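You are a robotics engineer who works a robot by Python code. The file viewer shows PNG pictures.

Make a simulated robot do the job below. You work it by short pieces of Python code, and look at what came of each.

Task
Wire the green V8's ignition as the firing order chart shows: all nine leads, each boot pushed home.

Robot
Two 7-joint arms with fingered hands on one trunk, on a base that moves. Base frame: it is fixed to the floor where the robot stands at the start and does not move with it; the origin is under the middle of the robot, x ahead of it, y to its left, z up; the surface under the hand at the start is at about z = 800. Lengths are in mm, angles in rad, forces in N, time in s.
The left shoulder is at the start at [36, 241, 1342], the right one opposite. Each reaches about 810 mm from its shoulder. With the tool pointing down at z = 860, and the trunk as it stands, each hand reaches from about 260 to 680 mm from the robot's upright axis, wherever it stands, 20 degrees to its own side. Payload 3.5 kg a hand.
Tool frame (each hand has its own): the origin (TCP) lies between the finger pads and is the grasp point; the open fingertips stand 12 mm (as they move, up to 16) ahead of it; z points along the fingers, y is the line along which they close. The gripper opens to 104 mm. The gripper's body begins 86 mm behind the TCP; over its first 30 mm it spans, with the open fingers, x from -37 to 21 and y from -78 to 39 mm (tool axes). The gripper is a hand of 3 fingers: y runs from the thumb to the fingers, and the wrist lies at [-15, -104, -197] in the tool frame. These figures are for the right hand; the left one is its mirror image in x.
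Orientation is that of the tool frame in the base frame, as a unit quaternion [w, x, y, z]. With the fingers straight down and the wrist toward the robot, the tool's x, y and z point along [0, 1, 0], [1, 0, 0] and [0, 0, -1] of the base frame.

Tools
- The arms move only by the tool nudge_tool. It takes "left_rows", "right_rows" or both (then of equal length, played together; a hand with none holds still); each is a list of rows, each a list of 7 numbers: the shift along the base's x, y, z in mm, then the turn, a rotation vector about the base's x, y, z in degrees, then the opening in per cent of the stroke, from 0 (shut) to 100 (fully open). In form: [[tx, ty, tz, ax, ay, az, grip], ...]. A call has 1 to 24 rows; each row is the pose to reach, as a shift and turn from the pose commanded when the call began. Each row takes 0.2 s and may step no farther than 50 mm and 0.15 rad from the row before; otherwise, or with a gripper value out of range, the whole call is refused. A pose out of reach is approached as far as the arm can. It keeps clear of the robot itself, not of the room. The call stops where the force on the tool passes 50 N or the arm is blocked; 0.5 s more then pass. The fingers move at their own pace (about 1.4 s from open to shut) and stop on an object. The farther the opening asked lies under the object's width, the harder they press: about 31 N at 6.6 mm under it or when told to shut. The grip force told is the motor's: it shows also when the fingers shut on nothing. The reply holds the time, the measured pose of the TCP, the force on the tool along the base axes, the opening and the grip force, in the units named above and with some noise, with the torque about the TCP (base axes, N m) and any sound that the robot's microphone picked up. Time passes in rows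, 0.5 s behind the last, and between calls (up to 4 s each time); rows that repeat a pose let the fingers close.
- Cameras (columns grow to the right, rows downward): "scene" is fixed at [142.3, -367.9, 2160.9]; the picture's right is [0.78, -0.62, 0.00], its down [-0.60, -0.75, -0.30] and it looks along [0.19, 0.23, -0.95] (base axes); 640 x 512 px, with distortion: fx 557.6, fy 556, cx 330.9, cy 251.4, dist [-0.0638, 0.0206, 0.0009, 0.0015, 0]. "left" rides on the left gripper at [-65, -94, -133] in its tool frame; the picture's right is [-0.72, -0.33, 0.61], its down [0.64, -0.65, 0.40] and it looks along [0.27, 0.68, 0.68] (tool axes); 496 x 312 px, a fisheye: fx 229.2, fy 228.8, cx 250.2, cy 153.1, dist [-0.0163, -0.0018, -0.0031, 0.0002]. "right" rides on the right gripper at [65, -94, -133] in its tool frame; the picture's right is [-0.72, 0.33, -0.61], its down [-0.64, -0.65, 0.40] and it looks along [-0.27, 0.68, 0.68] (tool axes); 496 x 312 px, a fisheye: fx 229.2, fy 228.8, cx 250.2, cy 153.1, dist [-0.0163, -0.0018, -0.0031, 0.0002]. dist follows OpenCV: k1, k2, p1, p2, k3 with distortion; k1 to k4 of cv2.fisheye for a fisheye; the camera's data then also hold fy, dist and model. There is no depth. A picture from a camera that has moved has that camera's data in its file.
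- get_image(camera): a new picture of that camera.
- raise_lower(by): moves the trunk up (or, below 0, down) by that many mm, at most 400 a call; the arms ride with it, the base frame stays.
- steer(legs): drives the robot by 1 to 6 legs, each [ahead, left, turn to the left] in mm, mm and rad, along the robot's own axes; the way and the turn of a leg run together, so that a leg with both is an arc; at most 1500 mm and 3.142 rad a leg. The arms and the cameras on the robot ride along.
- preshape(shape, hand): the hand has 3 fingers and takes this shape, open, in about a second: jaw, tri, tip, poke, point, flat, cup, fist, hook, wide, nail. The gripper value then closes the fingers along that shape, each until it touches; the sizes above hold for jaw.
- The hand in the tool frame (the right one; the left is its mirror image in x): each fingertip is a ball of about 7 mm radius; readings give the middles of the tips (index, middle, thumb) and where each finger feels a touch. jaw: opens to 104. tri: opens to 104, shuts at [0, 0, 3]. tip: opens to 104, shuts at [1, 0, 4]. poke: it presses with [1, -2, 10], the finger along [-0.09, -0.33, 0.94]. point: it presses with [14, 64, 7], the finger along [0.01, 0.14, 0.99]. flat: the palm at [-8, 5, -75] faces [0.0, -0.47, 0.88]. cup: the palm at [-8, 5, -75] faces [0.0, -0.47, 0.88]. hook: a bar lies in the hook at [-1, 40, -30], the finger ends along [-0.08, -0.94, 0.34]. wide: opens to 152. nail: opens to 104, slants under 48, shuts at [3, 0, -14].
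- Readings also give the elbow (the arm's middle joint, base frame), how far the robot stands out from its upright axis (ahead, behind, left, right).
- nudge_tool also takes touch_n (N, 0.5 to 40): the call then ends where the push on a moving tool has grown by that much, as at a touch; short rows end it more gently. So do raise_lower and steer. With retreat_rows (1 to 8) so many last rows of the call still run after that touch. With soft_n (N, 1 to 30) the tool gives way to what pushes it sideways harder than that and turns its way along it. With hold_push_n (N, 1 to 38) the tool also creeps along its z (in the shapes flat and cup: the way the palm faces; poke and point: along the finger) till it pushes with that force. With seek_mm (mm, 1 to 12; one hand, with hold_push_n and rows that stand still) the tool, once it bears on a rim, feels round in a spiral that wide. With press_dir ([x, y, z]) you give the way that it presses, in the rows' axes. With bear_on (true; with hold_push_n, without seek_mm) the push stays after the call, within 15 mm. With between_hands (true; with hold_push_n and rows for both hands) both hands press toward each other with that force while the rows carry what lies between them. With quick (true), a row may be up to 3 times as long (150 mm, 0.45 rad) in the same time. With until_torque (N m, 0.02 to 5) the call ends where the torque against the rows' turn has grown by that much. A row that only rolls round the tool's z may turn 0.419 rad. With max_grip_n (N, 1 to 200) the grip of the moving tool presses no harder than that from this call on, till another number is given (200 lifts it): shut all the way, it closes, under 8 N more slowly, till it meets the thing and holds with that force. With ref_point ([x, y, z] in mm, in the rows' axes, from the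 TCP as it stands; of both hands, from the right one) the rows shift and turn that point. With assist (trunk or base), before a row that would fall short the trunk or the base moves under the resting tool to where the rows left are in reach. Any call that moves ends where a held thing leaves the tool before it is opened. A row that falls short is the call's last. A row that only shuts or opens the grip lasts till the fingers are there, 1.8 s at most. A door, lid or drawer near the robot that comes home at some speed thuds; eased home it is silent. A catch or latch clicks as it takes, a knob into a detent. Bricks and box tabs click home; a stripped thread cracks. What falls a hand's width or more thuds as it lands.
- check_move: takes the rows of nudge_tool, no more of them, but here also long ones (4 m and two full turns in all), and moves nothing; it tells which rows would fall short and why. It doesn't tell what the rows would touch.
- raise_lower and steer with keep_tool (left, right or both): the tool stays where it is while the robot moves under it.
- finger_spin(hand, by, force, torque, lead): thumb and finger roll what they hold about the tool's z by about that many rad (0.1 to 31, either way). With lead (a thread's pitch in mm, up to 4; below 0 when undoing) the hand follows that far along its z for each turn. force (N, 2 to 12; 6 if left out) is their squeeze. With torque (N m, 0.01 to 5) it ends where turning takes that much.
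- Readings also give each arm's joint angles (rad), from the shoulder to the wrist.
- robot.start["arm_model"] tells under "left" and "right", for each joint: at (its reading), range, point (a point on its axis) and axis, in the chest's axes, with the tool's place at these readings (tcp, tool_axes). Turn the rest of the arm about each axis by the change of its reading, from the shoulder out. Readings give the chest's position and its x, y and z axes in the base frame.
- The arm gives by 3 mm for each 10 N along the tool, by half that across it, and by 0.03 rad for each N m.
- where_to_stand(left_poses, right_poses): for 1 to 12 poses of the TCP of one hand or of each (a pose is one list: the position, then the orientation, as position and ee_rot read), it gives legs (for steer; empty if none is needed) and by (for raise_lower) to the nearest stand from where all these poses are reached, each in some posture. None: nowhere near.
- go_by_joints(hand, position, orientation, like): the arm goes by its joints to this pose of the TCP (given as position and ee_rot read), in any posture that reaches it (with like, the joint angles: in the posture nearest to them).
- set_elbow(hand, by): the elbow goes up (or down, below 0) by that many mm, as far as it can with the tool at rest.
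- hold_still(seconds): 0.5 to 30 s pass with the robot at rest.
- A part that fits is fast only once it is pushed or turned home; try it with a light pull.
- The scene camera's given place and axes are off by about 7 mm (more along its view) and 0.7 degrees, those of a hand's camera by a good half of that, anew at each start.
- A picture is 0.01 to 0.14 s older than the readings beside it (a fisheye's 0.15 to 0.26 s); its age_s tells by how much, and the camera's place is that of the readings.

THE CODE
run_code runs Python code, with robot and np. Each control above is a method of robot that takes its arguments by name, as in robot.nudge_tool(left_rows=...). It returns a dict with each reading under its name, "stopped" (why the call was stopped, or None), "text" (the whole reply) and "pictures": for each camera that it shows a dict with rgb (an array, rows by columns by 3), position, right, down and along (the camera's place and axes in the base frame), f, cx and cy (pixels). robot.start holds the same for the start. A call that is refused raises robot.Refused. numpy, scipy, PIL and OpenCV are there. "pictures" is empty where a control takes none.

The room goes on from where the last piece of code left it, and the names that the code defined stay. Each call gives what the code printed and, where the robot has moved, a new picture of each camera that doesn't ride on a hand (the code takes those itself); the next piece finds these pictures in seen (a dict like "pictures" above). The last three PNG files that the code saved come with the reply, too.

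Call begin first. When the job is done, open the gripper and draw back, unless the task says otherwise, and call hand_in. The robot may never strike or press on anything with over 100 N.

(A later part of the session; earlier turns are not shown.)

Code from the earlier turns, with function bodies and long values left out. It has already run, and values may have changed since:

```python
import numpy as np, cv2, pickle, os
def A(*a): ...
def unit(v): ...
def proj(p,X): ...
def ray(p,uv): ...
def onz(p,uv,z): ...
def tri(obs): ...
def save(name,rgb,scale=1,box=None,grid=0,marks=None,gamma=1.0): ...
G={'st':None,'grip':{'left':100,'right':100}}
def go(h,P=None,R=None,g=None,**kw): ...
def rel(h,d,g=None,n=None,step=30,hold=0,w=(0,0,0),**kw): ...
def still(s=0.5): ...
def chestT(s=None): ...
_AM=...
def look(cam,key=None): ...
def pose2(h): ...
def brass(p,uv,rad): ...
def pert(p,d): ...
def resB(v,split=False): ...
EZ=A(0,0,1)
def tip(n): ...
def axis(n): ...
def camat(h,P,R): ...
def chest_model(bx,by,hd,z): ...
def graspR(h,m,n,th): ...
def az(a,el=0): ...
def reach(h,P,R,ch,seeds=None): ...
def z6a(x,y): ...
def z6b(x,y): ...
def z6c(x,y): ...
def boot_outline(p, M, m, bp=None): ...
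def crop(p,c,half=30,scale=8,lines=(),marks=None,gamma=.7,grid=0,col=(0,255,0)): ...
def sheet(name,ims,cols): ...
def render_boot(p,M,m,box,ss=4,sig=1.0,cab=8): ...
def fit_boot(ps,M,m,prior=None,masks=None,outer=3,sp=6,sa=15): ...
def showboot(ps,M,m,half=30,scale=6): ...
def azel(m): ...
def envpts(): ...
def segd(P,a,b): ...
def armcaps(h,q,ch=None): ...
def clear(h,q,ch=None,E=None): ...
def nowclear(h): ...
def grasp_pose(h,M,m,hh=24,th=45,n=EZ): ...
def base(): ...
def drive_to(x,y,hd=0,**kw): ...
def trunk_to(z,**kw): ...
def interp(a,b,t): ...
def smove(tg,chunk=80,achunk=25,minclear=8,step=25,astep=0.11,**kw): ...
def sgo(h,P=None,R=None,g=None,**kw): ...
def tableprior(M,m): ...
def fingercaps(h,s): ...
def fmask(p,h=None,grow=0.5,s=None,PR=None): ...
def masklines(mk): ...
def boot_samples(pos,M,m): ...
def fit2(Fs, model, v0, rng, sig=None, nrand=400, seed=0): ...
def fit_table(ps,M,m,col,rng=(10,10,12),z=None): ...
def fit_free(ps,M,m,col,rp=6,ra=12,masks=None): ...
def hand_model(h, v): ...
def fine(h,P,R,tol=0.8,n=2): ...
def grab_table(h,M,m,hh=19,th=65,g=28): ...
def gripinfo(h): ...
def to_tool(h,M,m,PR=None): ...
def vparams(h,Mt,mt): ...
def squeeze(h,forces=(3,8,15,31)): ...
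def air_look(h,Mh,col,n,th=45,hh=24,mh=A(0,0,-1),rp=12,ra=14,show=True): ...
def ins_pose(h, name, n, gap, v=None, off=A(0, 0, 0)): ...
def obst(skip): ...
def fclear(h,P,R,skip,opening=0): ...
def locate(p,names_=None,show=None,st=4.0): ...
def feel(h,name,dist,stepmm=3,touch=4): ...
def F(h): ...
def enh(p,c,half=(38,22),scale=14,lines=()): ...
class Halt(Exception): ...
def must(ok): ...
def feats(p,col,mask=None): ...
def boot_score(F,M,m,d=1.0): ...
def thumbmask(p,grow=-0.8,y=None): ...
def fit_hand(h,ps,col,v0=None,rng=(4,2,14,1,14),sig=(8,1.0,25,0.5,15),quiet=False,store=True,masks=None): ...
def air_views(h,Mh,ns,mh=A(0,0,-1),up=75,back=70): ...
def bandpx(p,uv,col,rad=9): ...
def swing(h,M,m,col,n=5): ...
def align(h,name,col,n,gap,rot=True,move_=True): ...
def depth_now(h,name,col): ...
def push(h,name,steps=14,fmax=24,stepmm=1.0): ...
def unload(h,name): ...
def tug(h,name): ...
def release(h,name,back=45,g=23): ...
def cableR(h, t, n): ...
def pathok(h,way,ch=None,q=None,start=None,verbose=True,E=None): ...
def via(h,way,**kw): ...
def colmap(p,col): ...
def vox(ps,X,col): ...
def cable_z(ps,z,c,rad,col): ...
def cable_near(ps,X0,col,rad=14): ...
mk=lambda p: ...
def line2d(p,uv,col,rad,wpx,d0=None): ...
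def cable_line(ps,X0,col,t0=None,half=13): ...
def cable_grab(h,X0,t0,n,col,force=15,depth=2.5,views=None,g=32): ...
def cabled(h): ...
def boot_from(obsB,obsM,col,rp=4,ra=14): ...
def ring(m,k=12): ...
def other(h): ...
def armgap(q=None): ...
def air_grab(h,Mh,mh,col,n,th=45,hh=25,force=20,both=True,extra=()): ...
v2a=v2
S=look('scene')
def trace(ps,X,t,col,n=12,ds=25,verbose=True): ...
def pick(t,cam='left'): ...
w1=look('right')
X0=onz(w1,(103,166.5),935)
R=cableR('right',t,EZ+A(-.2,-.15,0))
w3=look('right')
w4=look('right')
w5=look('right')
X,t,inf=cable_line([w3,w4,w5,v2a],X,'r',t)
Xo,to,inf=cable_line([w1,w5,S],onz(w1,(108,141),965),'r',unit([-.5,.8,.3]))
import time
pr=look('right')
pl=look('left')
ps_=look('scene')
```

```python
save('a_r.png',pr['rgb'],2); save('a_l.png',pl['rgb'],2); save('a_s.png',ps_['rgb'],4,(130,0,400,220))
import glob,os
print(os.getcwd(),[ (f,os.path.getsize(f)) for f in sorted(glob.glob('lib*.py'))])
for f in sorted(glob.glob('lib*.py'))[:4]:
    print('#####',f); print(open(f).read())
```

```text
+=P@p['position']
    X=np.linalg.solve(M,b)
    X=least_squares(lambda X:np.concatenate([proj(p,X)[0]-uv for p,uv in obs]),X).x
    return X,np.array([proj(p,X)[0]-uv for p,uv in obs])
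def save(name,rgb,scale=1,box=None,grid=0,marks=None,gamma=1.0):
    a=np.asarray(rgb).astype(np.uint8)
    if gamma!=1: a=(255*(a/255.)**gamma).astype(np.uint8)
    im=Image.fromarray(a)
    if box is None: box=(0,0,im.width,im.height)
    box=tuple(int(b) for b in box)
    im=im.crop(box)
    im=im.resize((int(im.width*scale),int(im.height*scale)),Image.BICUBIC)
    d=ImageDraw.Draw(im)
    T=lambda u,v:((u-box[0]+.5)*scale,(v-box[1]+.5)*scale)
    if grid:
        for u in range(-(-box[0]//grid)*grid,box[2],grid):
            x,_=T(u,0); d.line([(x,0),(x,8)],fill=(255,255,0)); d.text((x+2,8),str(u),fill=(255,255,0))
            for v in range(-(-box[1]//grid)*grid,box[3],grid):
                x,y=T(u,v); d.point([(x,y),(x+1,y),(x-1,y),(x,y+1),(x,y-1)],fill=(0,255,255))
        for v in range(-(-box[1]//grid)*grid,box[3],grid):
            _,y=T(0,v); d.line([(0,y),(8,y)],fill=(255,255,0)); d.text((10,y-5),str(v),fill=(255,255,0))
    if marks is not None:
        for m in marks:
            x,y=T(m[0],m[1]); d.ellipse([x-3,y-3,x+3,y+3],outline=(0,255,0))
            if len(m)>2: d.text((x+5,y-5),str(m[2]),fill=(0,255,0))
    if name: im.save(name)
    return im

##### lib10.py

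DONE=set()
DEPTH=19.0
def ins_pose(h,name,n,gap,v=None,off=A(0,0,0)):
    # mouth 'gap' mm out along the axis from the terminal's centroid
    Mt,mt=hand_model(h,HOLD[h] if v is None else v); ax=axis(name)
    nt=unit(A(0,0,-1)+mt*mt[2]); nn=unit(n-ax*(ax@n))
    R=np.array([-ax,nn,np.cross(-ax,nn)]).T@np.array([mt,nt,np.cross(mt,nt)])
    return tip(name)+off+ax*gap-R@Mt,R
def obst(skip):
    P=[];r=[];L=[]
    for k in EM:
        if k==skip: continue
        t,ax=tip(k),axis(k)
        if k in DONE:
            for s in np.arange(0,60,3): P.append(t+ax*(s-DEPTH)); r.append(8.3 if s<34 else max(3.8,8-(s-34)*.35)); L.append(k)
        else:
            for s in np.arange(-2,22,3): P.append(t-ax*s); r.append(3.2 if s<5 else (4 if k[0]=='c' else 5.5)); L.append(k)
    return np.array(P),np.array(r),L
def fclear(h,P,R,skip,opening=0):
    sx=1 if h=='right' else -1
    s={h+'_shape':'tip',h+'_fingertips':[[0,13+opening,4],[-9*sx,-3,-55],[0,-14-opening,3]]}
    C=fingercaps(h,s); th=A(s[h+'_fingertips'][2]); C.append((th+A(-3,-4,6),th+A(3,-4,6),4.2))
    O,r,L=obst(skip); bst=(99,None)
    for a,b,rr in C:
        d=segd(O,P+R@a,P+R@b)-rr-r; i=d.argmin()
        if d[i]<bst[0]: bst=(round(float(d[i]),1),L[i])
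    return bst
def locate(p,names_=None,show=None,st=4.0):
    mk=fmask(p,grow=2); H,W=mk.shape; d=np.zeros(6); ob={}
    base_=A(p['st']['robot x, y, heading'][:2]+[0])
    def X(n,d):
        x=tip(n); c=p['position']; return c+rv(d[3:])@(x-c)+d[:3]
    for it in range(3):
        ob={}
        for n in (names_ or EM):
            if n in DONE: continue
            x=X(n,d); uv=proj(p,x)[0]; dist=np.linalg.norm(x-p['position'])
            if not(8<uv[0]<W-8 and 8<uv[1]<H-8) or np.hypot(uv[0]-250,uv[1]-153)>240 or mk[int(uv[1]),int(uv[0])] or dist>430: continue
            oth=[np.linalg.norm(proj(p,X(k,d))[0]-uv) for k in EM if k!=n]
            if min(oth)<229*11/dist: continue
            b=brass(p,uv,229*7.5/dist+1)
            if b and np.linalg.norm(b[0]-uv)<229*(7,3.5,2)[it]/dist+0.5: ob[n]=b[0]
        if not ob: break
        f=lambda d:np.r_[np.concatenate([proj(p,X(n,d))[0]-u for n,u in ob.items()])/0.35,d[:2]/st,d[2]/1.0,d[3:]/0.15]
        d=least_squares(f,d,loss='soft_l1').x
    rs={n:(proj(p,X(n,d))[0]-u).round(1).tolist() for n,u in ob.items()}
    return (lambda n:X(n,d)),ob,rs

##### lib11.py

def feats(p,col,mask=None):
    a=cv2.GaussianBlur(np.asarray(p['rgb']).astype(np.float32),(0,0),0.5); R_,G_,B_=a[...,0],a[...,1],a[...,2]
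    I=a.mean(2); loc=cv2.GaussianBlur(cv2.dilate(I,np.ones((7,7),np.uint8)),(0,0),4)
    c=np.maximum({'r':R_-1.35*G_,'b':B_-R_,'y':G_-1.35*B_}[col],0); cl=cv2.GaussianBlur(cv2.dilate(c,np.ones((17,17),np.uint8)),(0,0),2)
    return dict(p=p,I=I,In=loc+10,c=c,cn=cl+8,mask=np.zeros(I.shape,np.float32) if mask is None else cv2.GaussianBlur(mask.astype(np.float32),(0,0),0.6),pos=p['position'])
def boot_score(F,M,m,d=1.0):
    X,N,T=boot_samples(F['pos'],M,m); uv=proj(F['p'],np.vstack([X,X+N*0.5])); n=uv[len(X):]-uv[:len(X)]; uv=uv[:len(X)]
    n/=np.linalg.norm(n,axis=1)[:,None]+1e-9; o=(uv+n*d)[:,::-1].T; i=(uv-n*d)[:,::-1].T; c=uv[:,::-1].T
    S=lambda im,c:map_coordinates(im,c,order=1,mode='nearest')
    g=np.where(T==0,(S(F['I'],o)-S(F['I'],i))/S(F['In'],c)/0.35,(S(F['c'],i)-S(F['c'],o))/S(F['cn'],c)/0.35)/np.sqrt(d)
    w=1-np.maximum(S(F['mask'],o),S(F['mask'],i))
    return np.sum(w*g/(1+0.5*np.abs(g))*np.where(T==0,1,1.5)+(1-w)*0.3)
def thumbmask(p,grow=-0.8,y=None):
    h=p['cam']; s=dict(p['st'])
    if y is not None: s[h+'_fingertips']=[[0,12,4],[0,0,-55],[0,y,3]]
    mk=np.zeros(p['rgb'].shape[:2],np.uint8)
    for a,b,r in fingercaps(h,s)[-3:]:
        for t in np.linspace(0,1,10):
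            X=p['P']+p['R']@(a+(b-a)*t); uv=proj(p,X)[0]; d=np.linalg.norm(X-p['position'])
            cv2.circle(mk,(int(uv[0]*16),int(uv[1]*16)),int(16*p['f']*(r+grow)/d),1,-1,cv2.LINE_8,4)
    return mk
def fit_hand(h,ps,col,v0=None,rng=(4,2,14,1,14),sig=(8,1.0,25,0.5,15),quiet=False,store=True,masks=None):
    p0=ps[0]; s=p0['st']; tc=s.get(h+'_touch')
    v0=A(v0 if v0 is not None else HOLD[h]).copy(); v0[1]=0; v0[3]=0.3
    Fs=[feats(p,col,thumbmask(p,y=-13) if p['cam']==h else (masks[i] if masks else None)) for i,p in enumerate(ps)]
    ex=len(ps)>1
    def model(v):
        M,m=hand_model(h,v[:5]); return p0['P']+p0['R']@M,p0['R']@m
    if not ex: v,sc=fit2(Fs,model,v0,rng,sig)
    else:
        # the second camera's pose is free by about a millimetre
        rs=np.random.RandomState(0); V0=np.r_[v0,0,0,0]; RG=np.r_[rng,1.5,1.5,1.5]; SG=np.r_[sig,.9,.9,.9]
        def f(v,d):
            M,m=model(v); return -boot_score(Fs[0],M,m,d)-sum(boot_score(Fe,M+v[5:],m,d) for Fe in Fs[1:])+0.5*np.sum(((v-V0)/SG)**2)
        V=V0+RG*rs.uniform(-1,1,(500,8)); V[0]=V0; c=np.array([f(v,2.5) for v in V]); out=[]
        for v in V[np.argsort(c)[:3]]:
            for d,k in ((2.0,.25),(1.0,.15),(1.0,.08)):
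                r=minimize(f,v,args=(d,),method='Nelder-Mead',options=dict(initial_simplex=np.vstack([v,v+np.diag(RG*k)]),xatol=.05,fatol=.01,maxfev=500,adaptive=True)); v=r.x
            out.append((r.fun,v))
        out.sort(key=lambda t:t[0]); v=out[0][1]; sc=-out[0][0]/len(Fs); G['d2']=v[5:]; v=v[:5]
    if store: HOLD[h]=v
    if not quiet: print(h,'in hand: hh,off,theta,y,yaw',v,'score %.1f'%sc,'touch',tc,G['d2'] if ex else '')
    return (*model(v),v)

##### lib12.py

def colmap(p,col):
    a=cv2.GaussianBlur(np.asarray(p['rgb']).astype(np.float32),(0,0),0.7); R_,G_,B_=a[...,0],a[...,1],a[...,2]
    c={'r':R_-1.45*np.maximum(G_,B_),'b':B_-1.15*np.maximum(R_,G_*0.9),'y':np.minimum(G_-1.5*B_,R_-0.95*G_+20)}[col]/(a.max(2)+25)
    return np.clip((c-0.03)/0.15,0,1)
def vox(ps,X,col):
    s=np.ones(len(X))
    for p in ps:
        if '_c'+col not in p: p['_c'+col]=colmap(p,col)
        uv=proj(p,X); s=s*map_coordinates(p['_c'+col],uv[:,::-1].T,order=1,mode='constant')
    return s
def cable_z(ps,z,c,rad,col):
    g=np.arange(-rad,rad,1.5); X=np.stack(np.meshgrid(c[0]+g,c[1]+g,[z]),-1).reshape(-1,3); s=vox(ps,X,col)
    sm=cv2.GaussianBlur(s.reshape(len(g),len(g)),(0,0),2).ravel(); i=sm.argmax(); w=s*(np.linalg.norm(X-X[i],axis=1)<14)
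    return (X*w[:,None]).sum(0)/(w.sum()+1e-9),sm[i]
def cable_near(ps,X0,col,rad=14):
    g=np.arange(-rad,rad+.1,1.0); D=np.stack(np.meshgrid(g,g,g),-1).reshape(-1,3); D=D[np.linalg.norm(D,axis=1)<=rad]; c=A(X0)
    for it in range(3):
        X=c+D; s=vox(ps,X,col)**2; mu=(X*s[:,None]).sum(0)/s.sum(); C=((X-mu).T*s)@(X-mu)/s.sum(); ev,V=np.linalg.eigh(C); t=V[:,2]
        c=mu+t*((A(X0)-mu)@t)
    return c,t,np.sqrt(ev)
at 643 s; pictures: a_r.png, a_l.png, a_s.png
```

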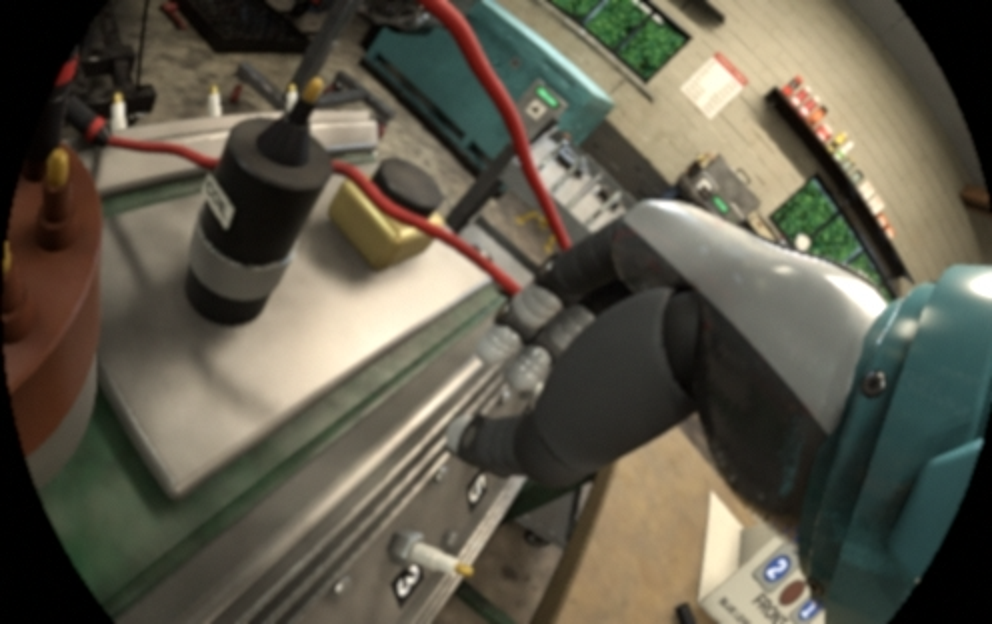

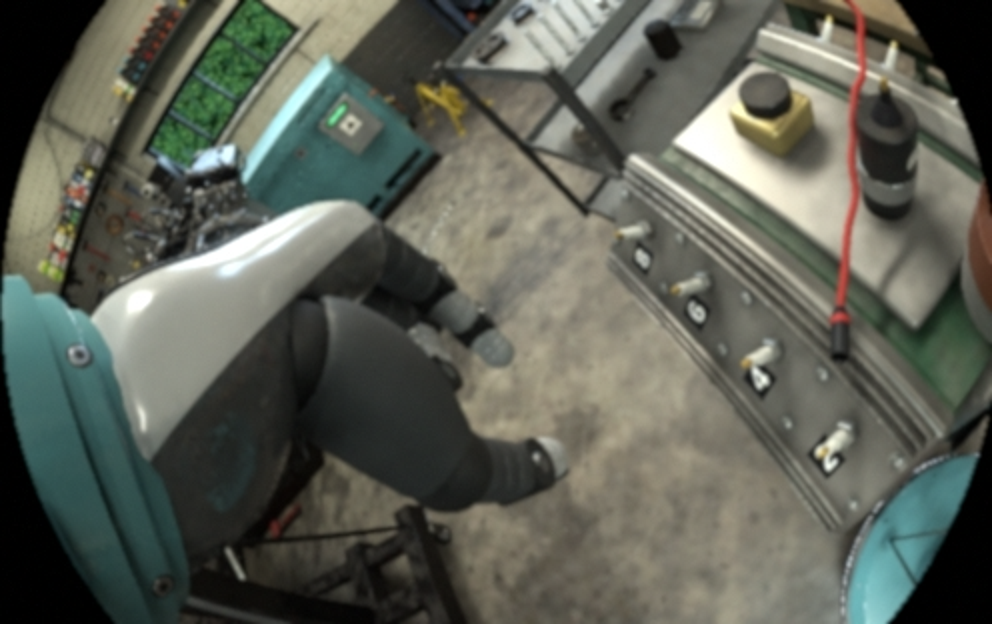

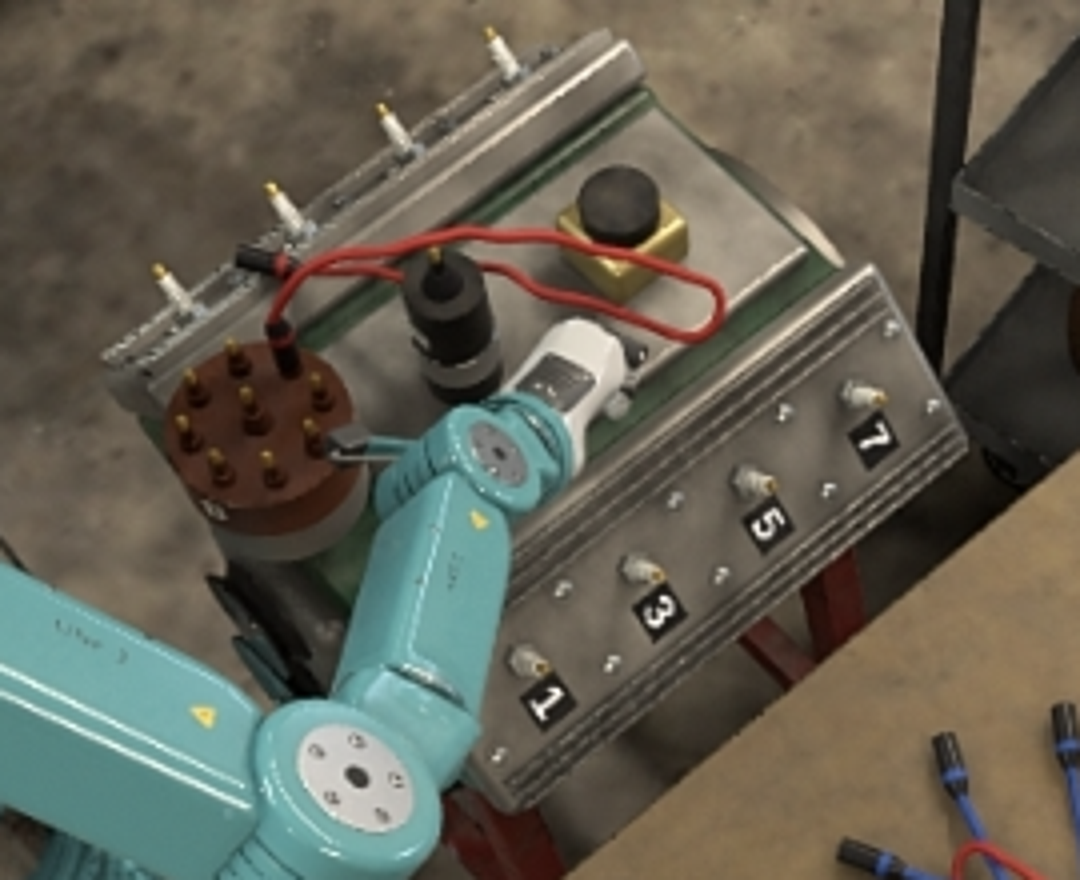

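```python
import re,ast
files=sorted(glob.glob('lib*.py'),key=lambda f:os.path.getmtime(f))
print(files)
SRC={}
for f in files:
    s=open(f).read()
    try:
        for n in ast.parse(s).body:
            if isinstance(n,ast.FunctionDef): SRC[n.name]=(f,ast.get_source_segment(s,n))
    except Exception as e: print(f,e)
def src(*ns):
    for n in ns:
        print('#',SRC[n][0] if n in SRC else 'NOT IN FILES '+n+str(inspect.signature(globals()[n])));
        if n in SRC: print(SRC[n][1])
print(list(SRC))
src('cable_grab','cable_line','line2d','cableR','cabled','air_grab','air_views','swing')
```

```text
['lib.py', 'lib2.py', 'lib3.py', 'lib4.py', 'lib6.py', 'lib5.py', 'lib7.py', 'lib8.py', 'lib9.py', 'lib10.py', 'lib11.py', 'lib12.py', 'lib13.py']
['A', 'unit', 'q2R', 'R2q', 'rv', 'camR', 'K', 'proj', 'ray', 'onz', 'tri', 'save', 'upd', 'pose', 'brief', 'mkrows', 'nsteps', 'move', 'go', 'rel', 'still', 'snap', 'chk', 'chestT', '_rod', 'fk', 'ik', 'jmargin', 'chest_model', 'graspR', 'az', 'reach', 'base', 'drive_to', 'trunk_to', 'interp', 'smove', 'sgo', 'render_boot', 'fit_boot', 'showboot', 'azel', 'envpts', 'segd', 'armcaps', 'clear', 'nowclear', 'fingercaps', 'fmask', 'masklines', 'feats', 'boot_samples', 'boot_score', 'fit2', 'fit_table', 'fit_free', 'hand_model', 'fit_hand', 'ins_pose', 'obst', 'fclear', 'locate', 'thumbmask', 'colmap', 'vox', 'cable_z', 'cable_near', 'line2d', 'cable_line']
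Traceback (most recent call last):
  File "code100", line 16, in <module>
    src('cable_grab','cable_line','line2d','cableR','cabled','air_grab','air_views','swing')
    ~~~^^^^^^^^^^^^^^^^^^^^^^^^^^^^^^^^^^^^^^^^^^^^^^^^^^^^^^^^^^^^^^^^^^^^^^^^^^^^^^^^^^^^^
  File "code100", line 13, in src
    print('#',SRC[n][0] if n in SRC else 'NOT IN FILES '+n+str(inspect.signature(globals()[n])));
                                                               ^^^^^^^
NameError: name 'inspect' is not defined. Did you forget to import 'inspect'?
at 643 s; pictures: none, as the robot has not moved
```

```python
import inspect,linecache
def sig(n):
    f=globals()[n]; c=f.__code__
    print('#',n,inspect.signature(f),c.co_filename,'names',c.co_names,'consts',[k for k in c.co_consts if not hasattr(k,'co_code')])
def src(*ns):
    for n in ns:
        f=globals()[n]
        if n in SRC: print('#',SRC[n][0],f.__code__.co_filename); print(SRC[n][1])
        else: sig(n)
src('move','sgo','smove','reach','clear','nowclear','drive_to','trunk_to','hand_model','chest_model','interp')
```

```text
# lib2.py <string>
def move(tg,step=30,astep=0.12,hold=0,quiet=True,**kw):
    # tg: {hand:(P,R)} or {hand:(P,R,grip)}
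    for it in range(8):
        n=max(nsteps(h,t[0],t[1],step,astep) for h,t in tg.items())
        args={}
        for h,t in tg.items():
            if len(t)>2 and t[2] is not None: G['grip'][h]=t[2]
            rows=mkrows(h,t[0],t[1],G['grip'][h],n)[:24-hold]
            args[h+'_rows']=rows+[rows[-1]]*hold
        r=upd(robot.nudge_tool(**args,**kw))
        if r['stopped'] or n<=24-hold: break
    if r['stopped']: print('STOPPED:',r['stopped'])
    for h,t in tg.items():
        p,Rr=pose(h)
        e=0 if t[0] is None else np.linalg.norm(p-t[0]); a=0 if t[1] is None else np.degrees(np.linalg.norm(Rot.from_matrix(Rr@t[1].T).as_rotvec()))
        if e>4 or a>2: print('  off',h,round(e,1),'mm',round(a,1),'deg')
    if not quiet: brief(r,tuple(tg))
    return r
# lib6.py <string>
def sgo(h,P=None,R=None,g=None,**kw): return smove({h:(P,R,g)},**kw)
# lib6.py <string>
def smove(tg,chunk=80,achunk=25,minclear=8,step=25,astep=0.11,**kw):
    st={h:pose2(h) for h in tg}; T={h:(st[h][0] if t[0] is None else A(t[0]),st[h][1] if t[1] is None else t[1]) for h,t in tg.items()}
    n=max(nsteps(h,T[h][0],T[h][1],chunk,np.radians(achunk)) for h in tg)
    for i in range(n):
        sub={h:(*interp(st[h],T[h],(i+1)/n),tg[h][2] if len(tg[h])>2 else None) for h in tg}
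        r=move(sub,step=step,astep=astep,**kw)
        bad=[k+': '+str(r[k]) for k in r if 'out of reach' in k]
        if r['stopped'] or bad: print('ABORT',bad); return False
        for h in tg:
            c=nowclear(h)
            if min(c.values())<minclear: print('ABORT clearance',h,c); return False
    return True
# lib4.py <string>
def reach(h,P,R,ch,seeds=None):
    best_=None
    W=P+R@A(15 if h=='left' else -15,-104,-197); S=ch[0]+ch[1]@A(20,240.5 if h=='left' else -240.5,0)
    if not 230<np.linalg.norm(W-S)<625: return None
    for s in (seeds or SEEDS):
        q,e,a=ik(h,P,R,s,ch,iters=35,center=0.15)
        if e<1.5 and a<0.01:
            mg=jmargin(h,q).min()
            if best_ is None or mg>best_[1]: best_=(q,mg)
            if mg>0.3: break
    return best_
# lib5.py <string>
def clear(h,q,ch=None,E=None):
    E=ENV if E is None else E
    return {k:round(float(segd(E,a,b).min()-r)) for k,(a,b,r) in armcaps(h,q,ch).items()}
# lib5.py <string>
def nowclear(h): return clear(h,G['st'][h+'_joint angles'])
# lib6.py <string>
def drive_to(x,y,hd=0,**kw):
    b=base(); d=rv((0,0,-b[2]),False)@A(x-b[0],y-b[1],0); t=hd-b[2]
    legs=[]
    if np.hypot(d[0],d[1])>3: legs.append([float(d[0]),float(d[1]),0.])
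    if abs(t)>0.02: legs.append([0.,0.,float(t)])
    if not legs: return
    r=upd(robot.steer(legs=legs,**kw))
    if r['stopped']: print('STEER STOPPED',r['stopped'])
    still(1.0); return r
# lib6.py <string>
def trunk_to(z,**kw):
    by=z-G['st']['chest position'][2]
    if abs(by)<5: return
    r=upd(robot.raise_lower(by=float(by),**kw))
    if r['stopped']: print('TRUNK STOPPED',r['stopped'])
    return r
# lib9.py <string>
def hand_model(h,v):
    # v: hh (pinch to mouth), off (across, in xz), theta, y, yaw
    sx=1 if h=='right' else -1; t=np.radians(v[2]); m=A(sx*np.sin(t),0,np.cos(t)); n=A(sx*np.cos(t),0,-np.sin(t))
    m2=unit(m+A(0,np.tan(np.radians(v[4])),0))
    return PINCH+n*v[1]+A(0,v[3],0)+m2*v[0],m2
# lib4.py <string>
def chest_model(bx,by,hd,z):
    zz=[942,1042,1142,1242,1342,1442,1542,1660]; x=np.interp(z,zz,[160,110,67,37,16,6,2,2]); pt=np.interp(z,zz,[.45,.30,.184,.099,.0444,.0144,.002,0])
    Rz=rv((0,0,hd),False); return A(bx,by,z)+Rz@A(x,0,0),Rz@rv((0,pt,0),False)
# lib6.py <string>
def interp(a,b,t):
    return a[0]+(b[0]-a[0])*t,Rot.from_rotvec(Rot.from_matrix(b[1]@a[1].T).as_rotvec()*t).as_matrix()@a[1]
at 643 s; pictures: none, as the robot has not moved
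```

```python
ps=[pr,pl,ps_]
# points along the free leg in the scene picture, depth from the right camera
for u,v in [(490,268),(520,278),(545,292),(600,306),(650,325),(690,338),(718,315),(700,280),(620,255),(540,235)]:
    uv=A(130+u/4-.5,v/4-.5); d=ray(ps_,uv); zs=np.arange(850,1060,1.); X=np.array([ps_['position']+d*(z-ps_['position'][2])/d[2] for z in zs])
    s=vox([pr],X,'r'); s2=vox([pl],X,'r')
    def runs(s):
        i=np.where(s>0.4)[0]
        return [X[int(g.mean())].round().tolist() for g in np.split(i,np.where(np.diff(i)>1)[0]+1) if len(g)]
    print((u,v),runs(s),'|',runs(s2))
print(G['st']['chest position'],base())
```

```text
(490, 268) [[520.0, 441.0, 937.0], [492.0, 383.0, 1025.0]] | [[522.0, 446.0, 929.0]]
(520, 278) [[530.0, 423.0, 937.0], [505.0, 371.0, 1017.0]] | [[532.0, 425.0, 933.0]]
(545, 292) [[537.0, 405.0, 936.0], [514.0, 360.0, 1007.0]] | [[541.0, 411.0, 925.0]]
(600, 306) [[558.0, 373.0, 938.0], [540.0, 341.0, 990.0]] | [[557.0, 371.0, 941.0]]
(650, 325) [[576.0, 344.0, 934.0]] | [[576.0, 344.0, 933.0]]
(690, 338) [] | [[593.0, 326.0, 924.0]]
(718, 315) [] | []
(700, 280) [[635.0, 371.0, 899.0]] | []
(620, 255) [[606.0, 421.0, 897.0], [574.0, 367.0, 984.0]] | []
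(540, 235) [[571.0, 462.0, 906.0], [534.0, 392.0, 1012.0]] | [[539.0, 401.0, 998.0]]
[32.4, 512.5, 1397.3] [ 21.7  513.1    0.01]
at 643 s; pictures: none, as the robot has not moved
```

```python
X0=A(531,424,936); t0=unit(A(-.48,.88,0))
X,t,info=cable_line([pr,pl,ps_],X0,'r',t0); print(X,t,info)
for lean in (20,28,35,42):
    n=az(29,90-lean); R=cableR('right',t0,n)
    r=reach('right',X0,R,chestT()); print(lean,None if r is None else (r[0],r[1],clear('right',r[0])))
n=az(29,58); R=cableR('right',t0,n)
P0,R0=pose2('right')
way=[(P0+A(-30,-20,140),R0),(A(560,420,1100),R),(X0+n*60,R),(X0,R)]
print(pathok('right',way))
print(G['st']['right_joint angles'], _AM['right']['rg'])
```

```text
[530.38 423.84 936.06] [-0.29  0.96 -0.03] {'sc': [0.92, 0.79, 0.81], 'cond': 0.31, 'res': array([-0.1, -0.3,  0.4])}
20 (array([ 0.98,  0.26, -1.3 ,  1.05,  0.91, -1.08,  0.31]), np.float64(0.657094327657735), {'upper': 257, 'fore': 136, 'wrist': 72, 'cam': 93, 'palm': 59})
28 (array([ 1.04,  0.12, -1.31,  0.79,  1.02, -1.16,  0.18]), np.float64(0.5238023453156395), {'upper': 248, 'fore': 140, 'wrist': 77, 'cam': 97, 'palm': 58})
35 (array([ 1.14, -0.11, -1.44,  0.31,  1.25, -1.16, -0.04]), np.float64(0.2728616621212132), {'upper': 249, 'fore': 145, 'wrist': 82, 'cam': 101, 'palm': 50})
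42 None
right path ok: margin 0.29 clearance 54 q [ 1.11  0.03 -1.43  0.6   1.18 -1.15  0.11]
(array([ 1.11,  0.03, -1.43,  0.6 ,  1.18, -1.15,  0.11]), np.float64(0.29002746305342686), 54)
[0.679, 0.892, -1.323, 1.672, 0.155, -0.436, 1.098] [[-1.15  2.97]
 [-0.4   2.57]
 [-2.57  2.57]
 [ 0.03  2.51]
 [-2.86  2.86]
 [-2.01  2.01]
 [-3.    3.  ]]
at 643 s; pictures: none, as the robot has not moved
```

```python
X0=X.copy(); t0=unit(A(-.34,.94,-.02)); n=az(20,60); n=unit(n-t0*(n@t0)); R=cableR('right',t0,n)
P0,R0=pose2('right')
via('right',[(P0+A(-30,-20,140),R0),(A(585,425,1100),R),(X0+n*90,R)])
must(sgo('right',X0+n*45,R,g=30)); still(.5)
p1=look('right'); p2=look('left'); p3=look('scene')
X,t,info=cable_line([p1,p2],X0,'r',t0); print(X,t,info)
save('a.png',p1['rgb'],2,marks=[proj(p1,X)[0]]); save('b.png',p2['rgb'],2,marks=[proj(p2,X)[0]])
```

```text
right path ok: margin 0.36 clearance 123 q [ 1.26 -0.04 -1.4   0.51  1.2  -1.25  0.22]
  off right 4.3 mm 0.3 deg
[531.37 423.81 933.43] [-0.28  0.95 -0.12] {'sc': [0.9, 0.87], 'cond': 0.18, 'res': array([-0., -0.])}
at 653 s; pictures: scene, a.png, b.png
```

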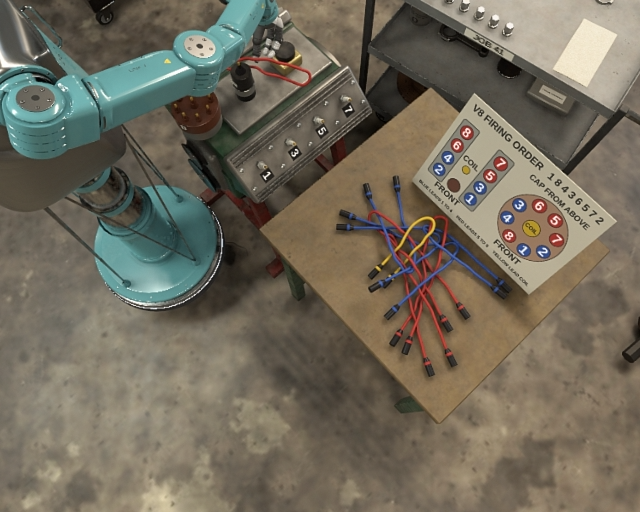

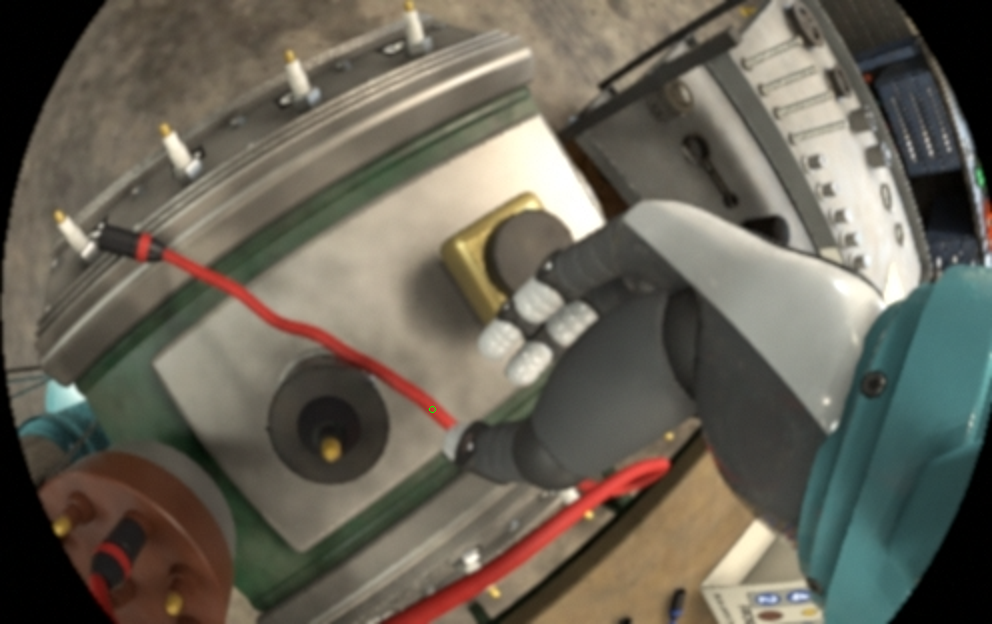

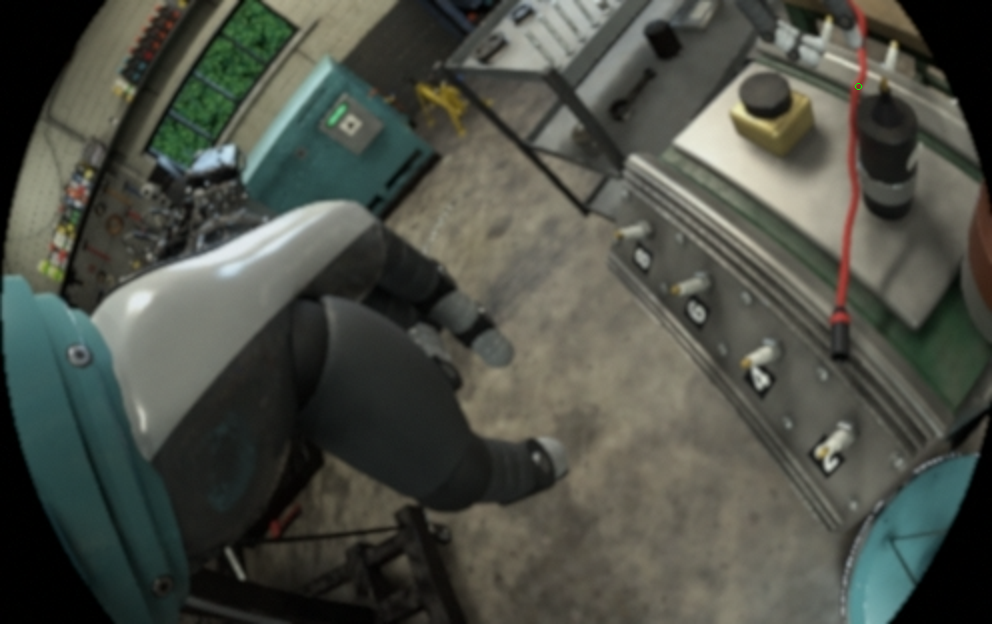

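```python
X,t,info=cable_line([p1,pr,pl,p2,p3],X0-t0*7,'r',t0); print(X,t,info)
P=X-R[:,2]*2.0+R[:,0]*1.5
go('right',P+n*15,R,g=26); fine('right',P+n*15,R)
r=rel('right',P-pose2('right')[0],n=4,hold=1,touch_n=5); print(pose2('right')[0]-P,F('right'))
still(.5); p4=look('right')
squeeze('right',(15,)); cabled('right'); still(.5); p5=look('right')
sheet([crop(p,proj(p,X)[0],55,5) for p in (p4,p5)],'a.png')
```

```text
[532.87 417.34 935.65] [-0.29  0.96 -0.  ] {'sc': [0.66, 0.96, 0.74, 0.8, 0.89], 'cond': 0.33, 'res': array([-0.2, -0.3, -0.6, -0. ,  1. ])}
[-1.04  0.55  1.17] [-0.2  0.   0.4]
15 right w 0.1 gf 14.8 tips [[6.2, 2.6, 3.8], [-12.7, 3.4, 5.2], [0.4, -16.4, 3.9]] touch None
right tip spread 19.4 gf 14.8
Traceback (most recent call last):
  File "code109", line 7, in <module>
    sheet([crop(p,proj(p,X)[0],55,5) for p in (p4,p5)],'a.png')
    ~~~~~^^^^^^^^^^^^^^^^^^^^^^^^^^^^^^^^^^^^^^^^^^^^^^^^^^^^^^
TypeError: sheet() missing 1 required positional argument: 'cols'
at 660 s; pictures: scene
```

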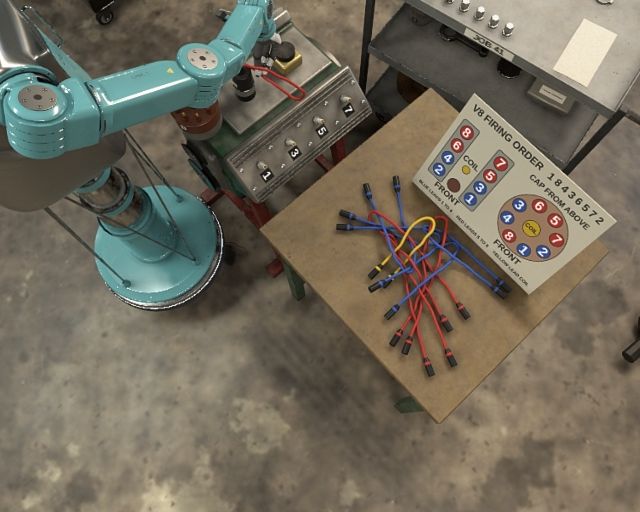

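```python
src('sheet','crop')
sheet('a.png',[crop(p,proj(p,X)[0],55,5) for p in (p4,p5)],2) if list(inspect.signature(sheet).parameters)[0]=='name' else sheet([crop(p,proj(p,X)[0],55,5) for p in (p4,p5)],2,'a.png')
```

```text
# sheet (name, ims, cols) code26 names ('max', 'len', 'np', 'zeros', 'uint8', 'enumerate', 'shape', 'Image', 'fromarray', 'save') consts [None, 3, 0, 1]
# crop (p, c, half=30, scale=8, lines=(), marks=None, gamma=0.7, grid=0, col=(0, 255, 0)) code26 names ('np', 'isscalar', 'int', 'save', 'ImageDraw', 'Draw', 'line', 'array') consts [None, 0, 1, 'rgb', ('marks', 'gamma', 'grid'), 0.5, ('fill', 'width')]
at 660 s; pictures: a.png
```

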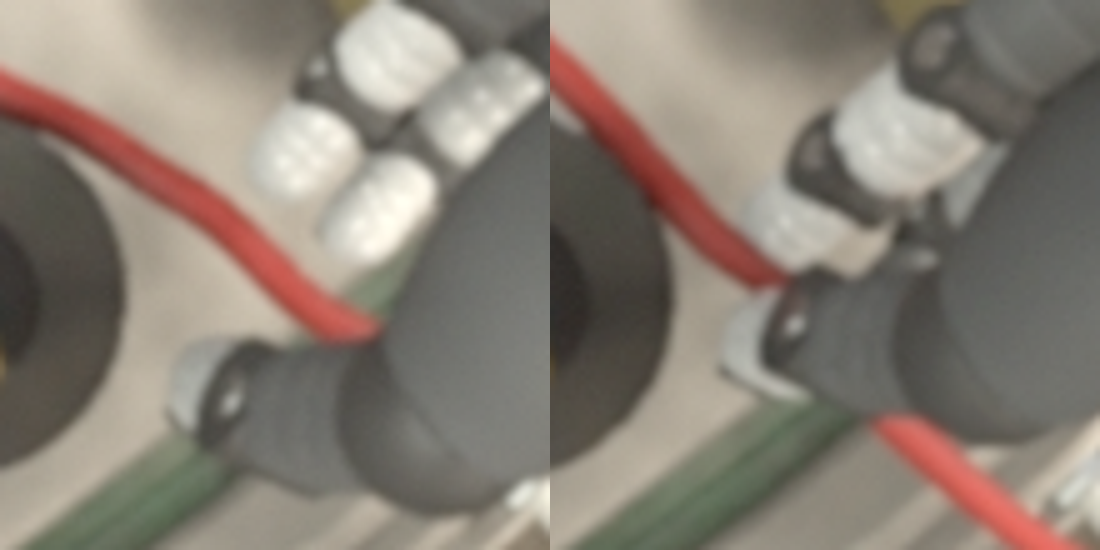

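```python
P0,R0=pose2('right')
for tilt in (10,25,40):
  for a in (110,130,150):
    tt=az(a,-tilt); Rr=cableR('right',tt,EZ)
    r=reach('right',A(520,540,1150),Rr,chestT()); print(tilt,a,None if r is None else (r[0],round(r[1],2)))
print(pose2('left')[0])
```

```text
10 110 (array([ 1.3 ,  0.16, -1.39,  1.61,  0.65, -1.51,  0.98]), np.float64(0.49))
10 130 (array([ 1.26,  0.25, -1.32,  1.65,  0.74, -1.32,  0.6 ]), np.float64(0.65))
10 150 (array([ 1.27,  0.31, -1.31,  1.61,  0.98, -1.13,  0.18]), np.float64(0.71))
25 110 (array([ 1.36,  0.02, -1.51,  1.52,  0.57, -1.66,  0.94]), np.float64(0.35))
25 130 (array([ 1.3 ,  0.16, -1.44,  1.67,  0.55, -1.46,  0.63]), np.float64(0.54))
25 150 (array([ 1.26,  0.29, -1.38,  1.74,  0.67, -1.23,  0.28]), np.float64(0.69))
40 110 (array([ 1.43, -0.12, -1.67,  1.39,  0.55, -1.75,  0.91]), np.float64(0.25))
40 130 (array([ 1.29,  0.06, -1.53,  1.65,  0.35, -1.61,  0.6 ]), np.float64(0.39))
40 150 (array([ 1.24,  0.24, -1.47,  1.81,  0.37, -1.35,  0.32]), np.float64(0.64))
[ 427.58  740.63 1081.14]
at 660 s; pictures: none, as the robot has not moved
```

```python
R1=cableR('right',az(125,-30),EZ)
Ra=interp((P0,R0),(P0,R1),0.3)[1]; Rb=interp((P0,R0),(P0,R1),0.7)[1]
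way=[(P0+A(15,15,45),R0),(A(555,480,1050),Ra),(A(545,520,1110),Rb),(A(530,550,1160),R1)]
print(pathok('right',way))
for P_,R_ in way:
    must(sgo('right',P_,R_,step=15)); print(pose2('right')[0],F('right')); cabled('right')
still(1.5); print(armgap())
p1=look('right'); p2=look('left')
save('a.png',p1['rgb'],2); save('b.png',p2['rgb'],2)
```

```text
right path ok: margin 0.46 clearance 104 q [ 1.49  0.06 -1.64  1.57  0.65 -1.46  0.81]
(array([ 1.49,  0.06, -1.64,  1.57,  0.65, -1.46,  0.81]), np.float64(0.45878024133457457), 104)
[548.62 434.18 983.8 ] [ 0.7 -0.3 -0.1]
right tip spread 17.1 gf 15.0
[ 554.44  480.01 1051.74] [ 1.   0.1 -0.9]
right tip spread 17.1 gf 14.9
[ 543.45  520.28 1110.96] [-0.4 -0.1 -0.3]
right tip spread 17.1 gf 14.6
[ 529.44  549.81 1157.92] [-0.2  0.4 -0.4]
right tip spread 17.1 gf 14.8
(34, 'cam', 'cam')
at 669 s; pictures: scene, a.png, b.png
```

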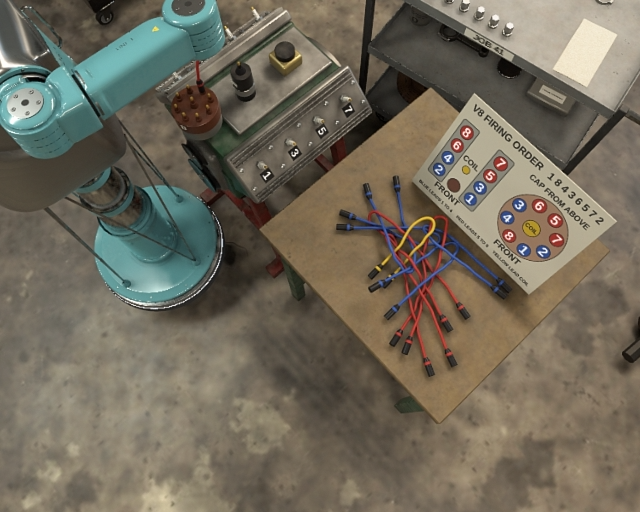

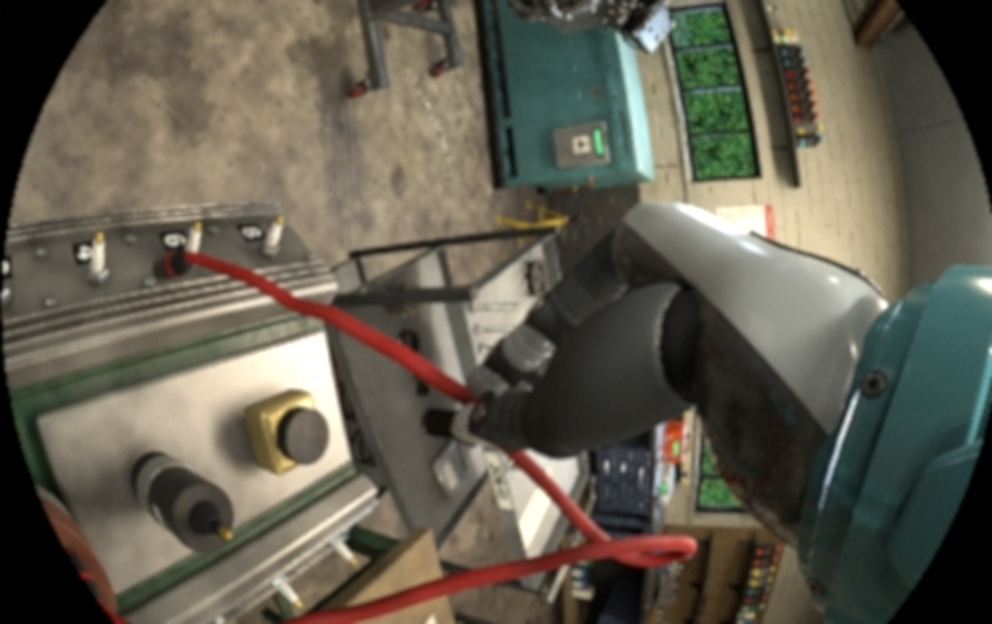

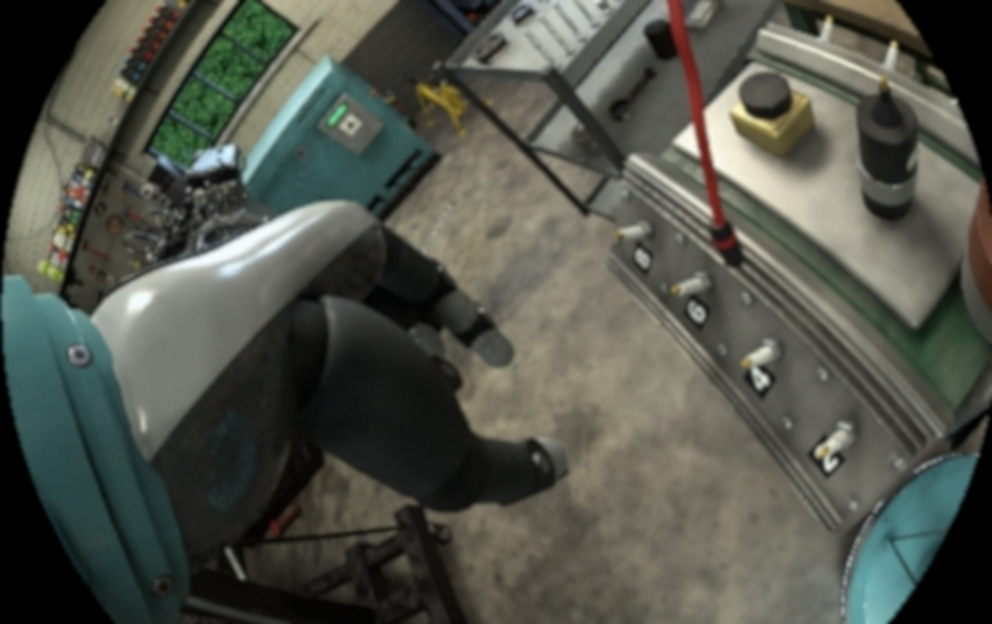

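```python
B,res=tri([(p1,A(177,262)/2-.5),(p2,A(725,243)/2-.5)]); print(B,res)
m=A(0,0,-1.); M=B+m*30.5
M,m,s=fit_free([p1,p2],M,m,'r',rp=5,ra=25); print(M,azel(m),s)
sheet('a.png',showboot([p1,p2],M,m),2)
print('p6',tip('p6'),axis('p6'))
for a in (150,165,180,195,210):
    P_,R_=grasp_pose('left',M,m,hh=25,th=45,n=az(a)); r=reach('left',P_,R_,chestT())
    print('grasp',a,None if r is None else (r[0],round(r[1],2),min(clear('left',r[0]).values()),armgap({'left':r[0]})))
v0=A(25,0,45,0.3,0)
ax=axis('p6'); e1=unit(A(-1,0,0)-ax*(-ax[0])); e2=np.cross(ax,e1); e2*=np.sign(e2[2])
for zt in (1397,1300,1240):
  ch=chest_model(*base(),zt)
  for a in (-15,0,15,30,45,60,75,90):
    n=np.cos(np.radians(a))*e1+np.sin(np.radians(a))*e2
    P_,R_=ins_pose('left','p6',n,-17,v0); r=reach('left',P_,R_,ch)
    print('ins',zt,a,None if r is None else (r[0],round(r[1],2),clear('left',r[0],ch)))
```

```text
[498.31 618.89 957.31] [[ 0.01 -0.01]
 [ 0.02  0.  ]]
[495.86 616.42 935.43] (223.6, -86.8) 25.782451153639997
p6 [566.24 660.91 846.3 ] [-0.05  0.71  0.71]
grasp 150 (array([ 1.21,  0.66, -1.98,  1.36, -0.13,  0.45,  0.19]), np.float64(0.59), 144, (147, 'wrist', 'palm'))
grasp 165 (array([ 1.16,  0.71, -1.94,  1.55,  0.15,  0.09,  0.01]), np.float64(0.62), 136, (134, 'wrist', 'cam'))
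grasp 180 (array([ 0.93,  0.74, -1.64,  1.68,  0.15, -0.26, -0.02]), np.float64(0.83), 129, (112, 'wrist', 'cam'))
grasp 195 (array([ 0.78,  0.68, -1.49,  1.75, -0.04, -0.59,  0.18]), np.float64(0.76), 118, (89, 'wrist', 'cam'))
grasp 210 (array([ 0.74,  0.58, -1.47,  1.76, -0.14, -0.9 ,  0.37]), np.float64(0.75), 107, (70, 'wrist', 'cam'))
ins 1397 -15 None
ins 1397 0 None
ins 1397 15 None
ins 1397 30 (array([ 0.41,  0.11, -0.19,  0.54, -0.8 ,  0.69,  0.47]), np.float64(0.51), {'upper': 303, 'fore': 115, 'wrist': 66, 'cam': 40, 'palm': 62})
ins 1397 45 (array([ 0.31,  0.16, -0.38,  0.89, -0.9 ,  0.24,  0.91]), np.float64(0.57), {'upper': 316, 'fore': 111, 'wrist': 67, 'cam': 42, 'palm': 62})
ins 1397 60 (array([ 0.46,  0.35, -0.93,  1.04, -0.56, -0.25,  1.22]), np.float64(0.75), {'upper': 336, 'fore': 122, 'wrist': 74, 'cam': 75, 'palm': 62})
ins 1397 75 (array([ 0.61,  0.36, -1.14,  1.07, -0.13, -0.54,  1.15]), np.float64(0.76), {'upper': 338, 'fore': 138, 'wrist': 86, 'cam': 88, 'palm': 62})
ins 1397 90 (array([ 0.71,  0.29, -1.19,  0.99,  0.16, -0.74,  1.1 ]), np.float64(0.7), {'upper': 332, 'fore': 153, 'wrist': 101, 'cam': 102, 'palm': 62})
ins 1300 -15 None
ins 1300 0 (array([ 0.45,  0.32, -0.41,  0.76, -0.67,  1.03,  0.38]), np.float64(0.72), {'upper': 264, 'fore': 145, 'wrist': 83, 'cam': 86, 'palm': 56})
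ins 1300 15 (array([ 0.29,  0.36, -0.4 ,  1.12, -0.74,  0.62,  0.66]), np.float64(0.76), {'upper': 289, 'fore': 131, 'wrist': 72, 'cam': 69, 'palm': 59})
ins 1300 30 (array([ 0.28,  0.46, -0.58,  1.35, -0.78,  0.19,  0.97]), np.float64(0.86), {'upper': 312, 'fore': 115, 'wrist': 66, 'cam': 40, 'palm': 62})
ins 1300 45 (array([ 0.46,  0.61, -0.95,  1.49, -0.5 , -0.26,  1.1 ]), np.float64(1.01), {'upper': 332, 'fore': 111, 'wrist': 67, 'cam': 42, 'palm': 62})
ins 1300 60 (array([ 0.61,  0.62, -1.11,  1.56, -0.18, -0.59,  1.07]), np.float64(0.95), {'upper': 330, 'fore': 122, 'wrist': 74, 'cam': 75, 'palm': 62})
ins 1300 75 (array([ 0.71,  0.56, -1.15,  1.55,  0.06, -0.86,  1.06]), np.float64(0.96), {'upper': 315, 'fore': 138, 'wrist': 86, 'cam': 88, 'palm': 62})
ins 1300 90 (array([ 0.8 ,  0.48, -1.16,  1.47,  0.26, -1.07,  1.09]), np.float64(0.89), {'upper': 299, 'fore': 153, 'wrist': 101, 'cam': 102, 'palm': 62})
ins 1240 -15 (array([ 0.51,  0.43, -0.49,  0.89, -0.62,  1.17,  0.35]), np.float64(0.83), {'upper': 251, 'fore': 161, 'wrist': 97, 'cam': 100, 'palm': 52})
ins 1240 0 (array([ 0.35,  0.48, -0.44,  1.23, -0.67,  0.79,  0.59]), np.float64(0.88), {'upper': 280, 'fore': 145, 'wrist': 83, 'cam': 86, 'palm': 56})
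ins 1240 15 (array([ 0.28,  0.55, -0.52,  1.47, -0.72,  0.39,  0.84]), np.float64(0.95), {'upper': 305, 'fore': 131, 'wrist': 72, 'cam': 69, 'palm': 59})
ins 1240 30 (array([ 0.4 ,  0.7 , -0.81,  1.64, -0.61, -0.06,  1.04]), np.float64(0.87), {'upper': 330, 'fore': 115, 'wrist': 66, 'cam': 40, 'palm': 62})
ins 1240 45 (array([ 0.59,  0.76, -1.05,  1.76, -0.3 , -0.45,  1.04]), np.float64(0.76), {'upper': 335, 'fore': 111, 'wrist': 67, 'cam': 42, 'palm': 62})
ins 1240 60 (array([ 0.7 ,  0.73, -1.13,  1.8 , -0.04, -0.76,  1.02]), np.float64(0.71), {'upper': 322, 'fore': 122, 'wrist': 74, 'cam': 75, 'palm': 62})
ins 1240 75 (array([ 0.8 ,  0.65, -1.14,  1.78,  0.16, -1.03,  1.04]), np.float64(0.73), {'upper': 301, 'fore': 138, 'wrist': 86, 'cam': 88, 'palm': 62})
ins 1240 90 (array([ 0.9 ,  0.56, -1.15,  1.69,  0.34, -1.25,  1.1 ]), np.float64(0.76), {'upper': 282, 'fore': 153, 'wrist': 101, 'cam': 102, 'palm': 62})
at 669 s; pictures: a.png
```

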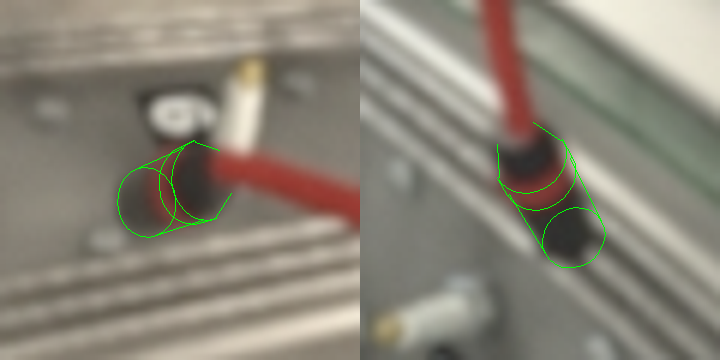

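```python
nG=az(178)
Pg,Rg=grasp_pose('left',M,A(0,0,-1.),hh=25,th=45,n=nG)
Pl,Rl=pose2('left')
Pv=Pg+A(-30,45,30)
way=[(A(440,780,1020),interp((Pl,Rl),(Pl,Rg),.5)[1]),(Pv+A(0,50,0),Rg),(Pv,Rg)]
q=None
for P_,R_ in way:
    r=pathok('left',[(P_,R_)],verbose=False) if q is None else pathok('left',[(P_,R_)],q=q,start=prev,verbose=False)
    q=r[0]; prev=(P_,R_); print(r[1:],armgap({'left':q}))
via('left',way); still(1.0)
p1=look('right'); p2=look('left')
M2,m2,s=fit_free([p1,p2],M,m,'r',rp=9,ra=20); print(M2,azel(m2),s)
sheet('a.png',showboot([p1,p2],M2,m2,40),2); save('b.png',p2['rgb'],2)
```

```text
(np.float64(0.2563005104995595), 243) (164, 'wrist', 'cam')
(np.float64(0.4572792683065652), 185) (156, 'wrist', 'cam')
(np.float64(0.6172224726251083), 162) (120, 'wrist', 'cam')
left path ok: margin 0.26 clearance 162 q [ 0.52  0.89 -1.11  1.9   0.7  -0.4  -0.87]
  off left 4.4 mm 0.4 deg
[493.78 618.91 941.04] (120.5, -88.9) 28.195747802040152
at 678 s; pictures: scene, a.png, b.png
```

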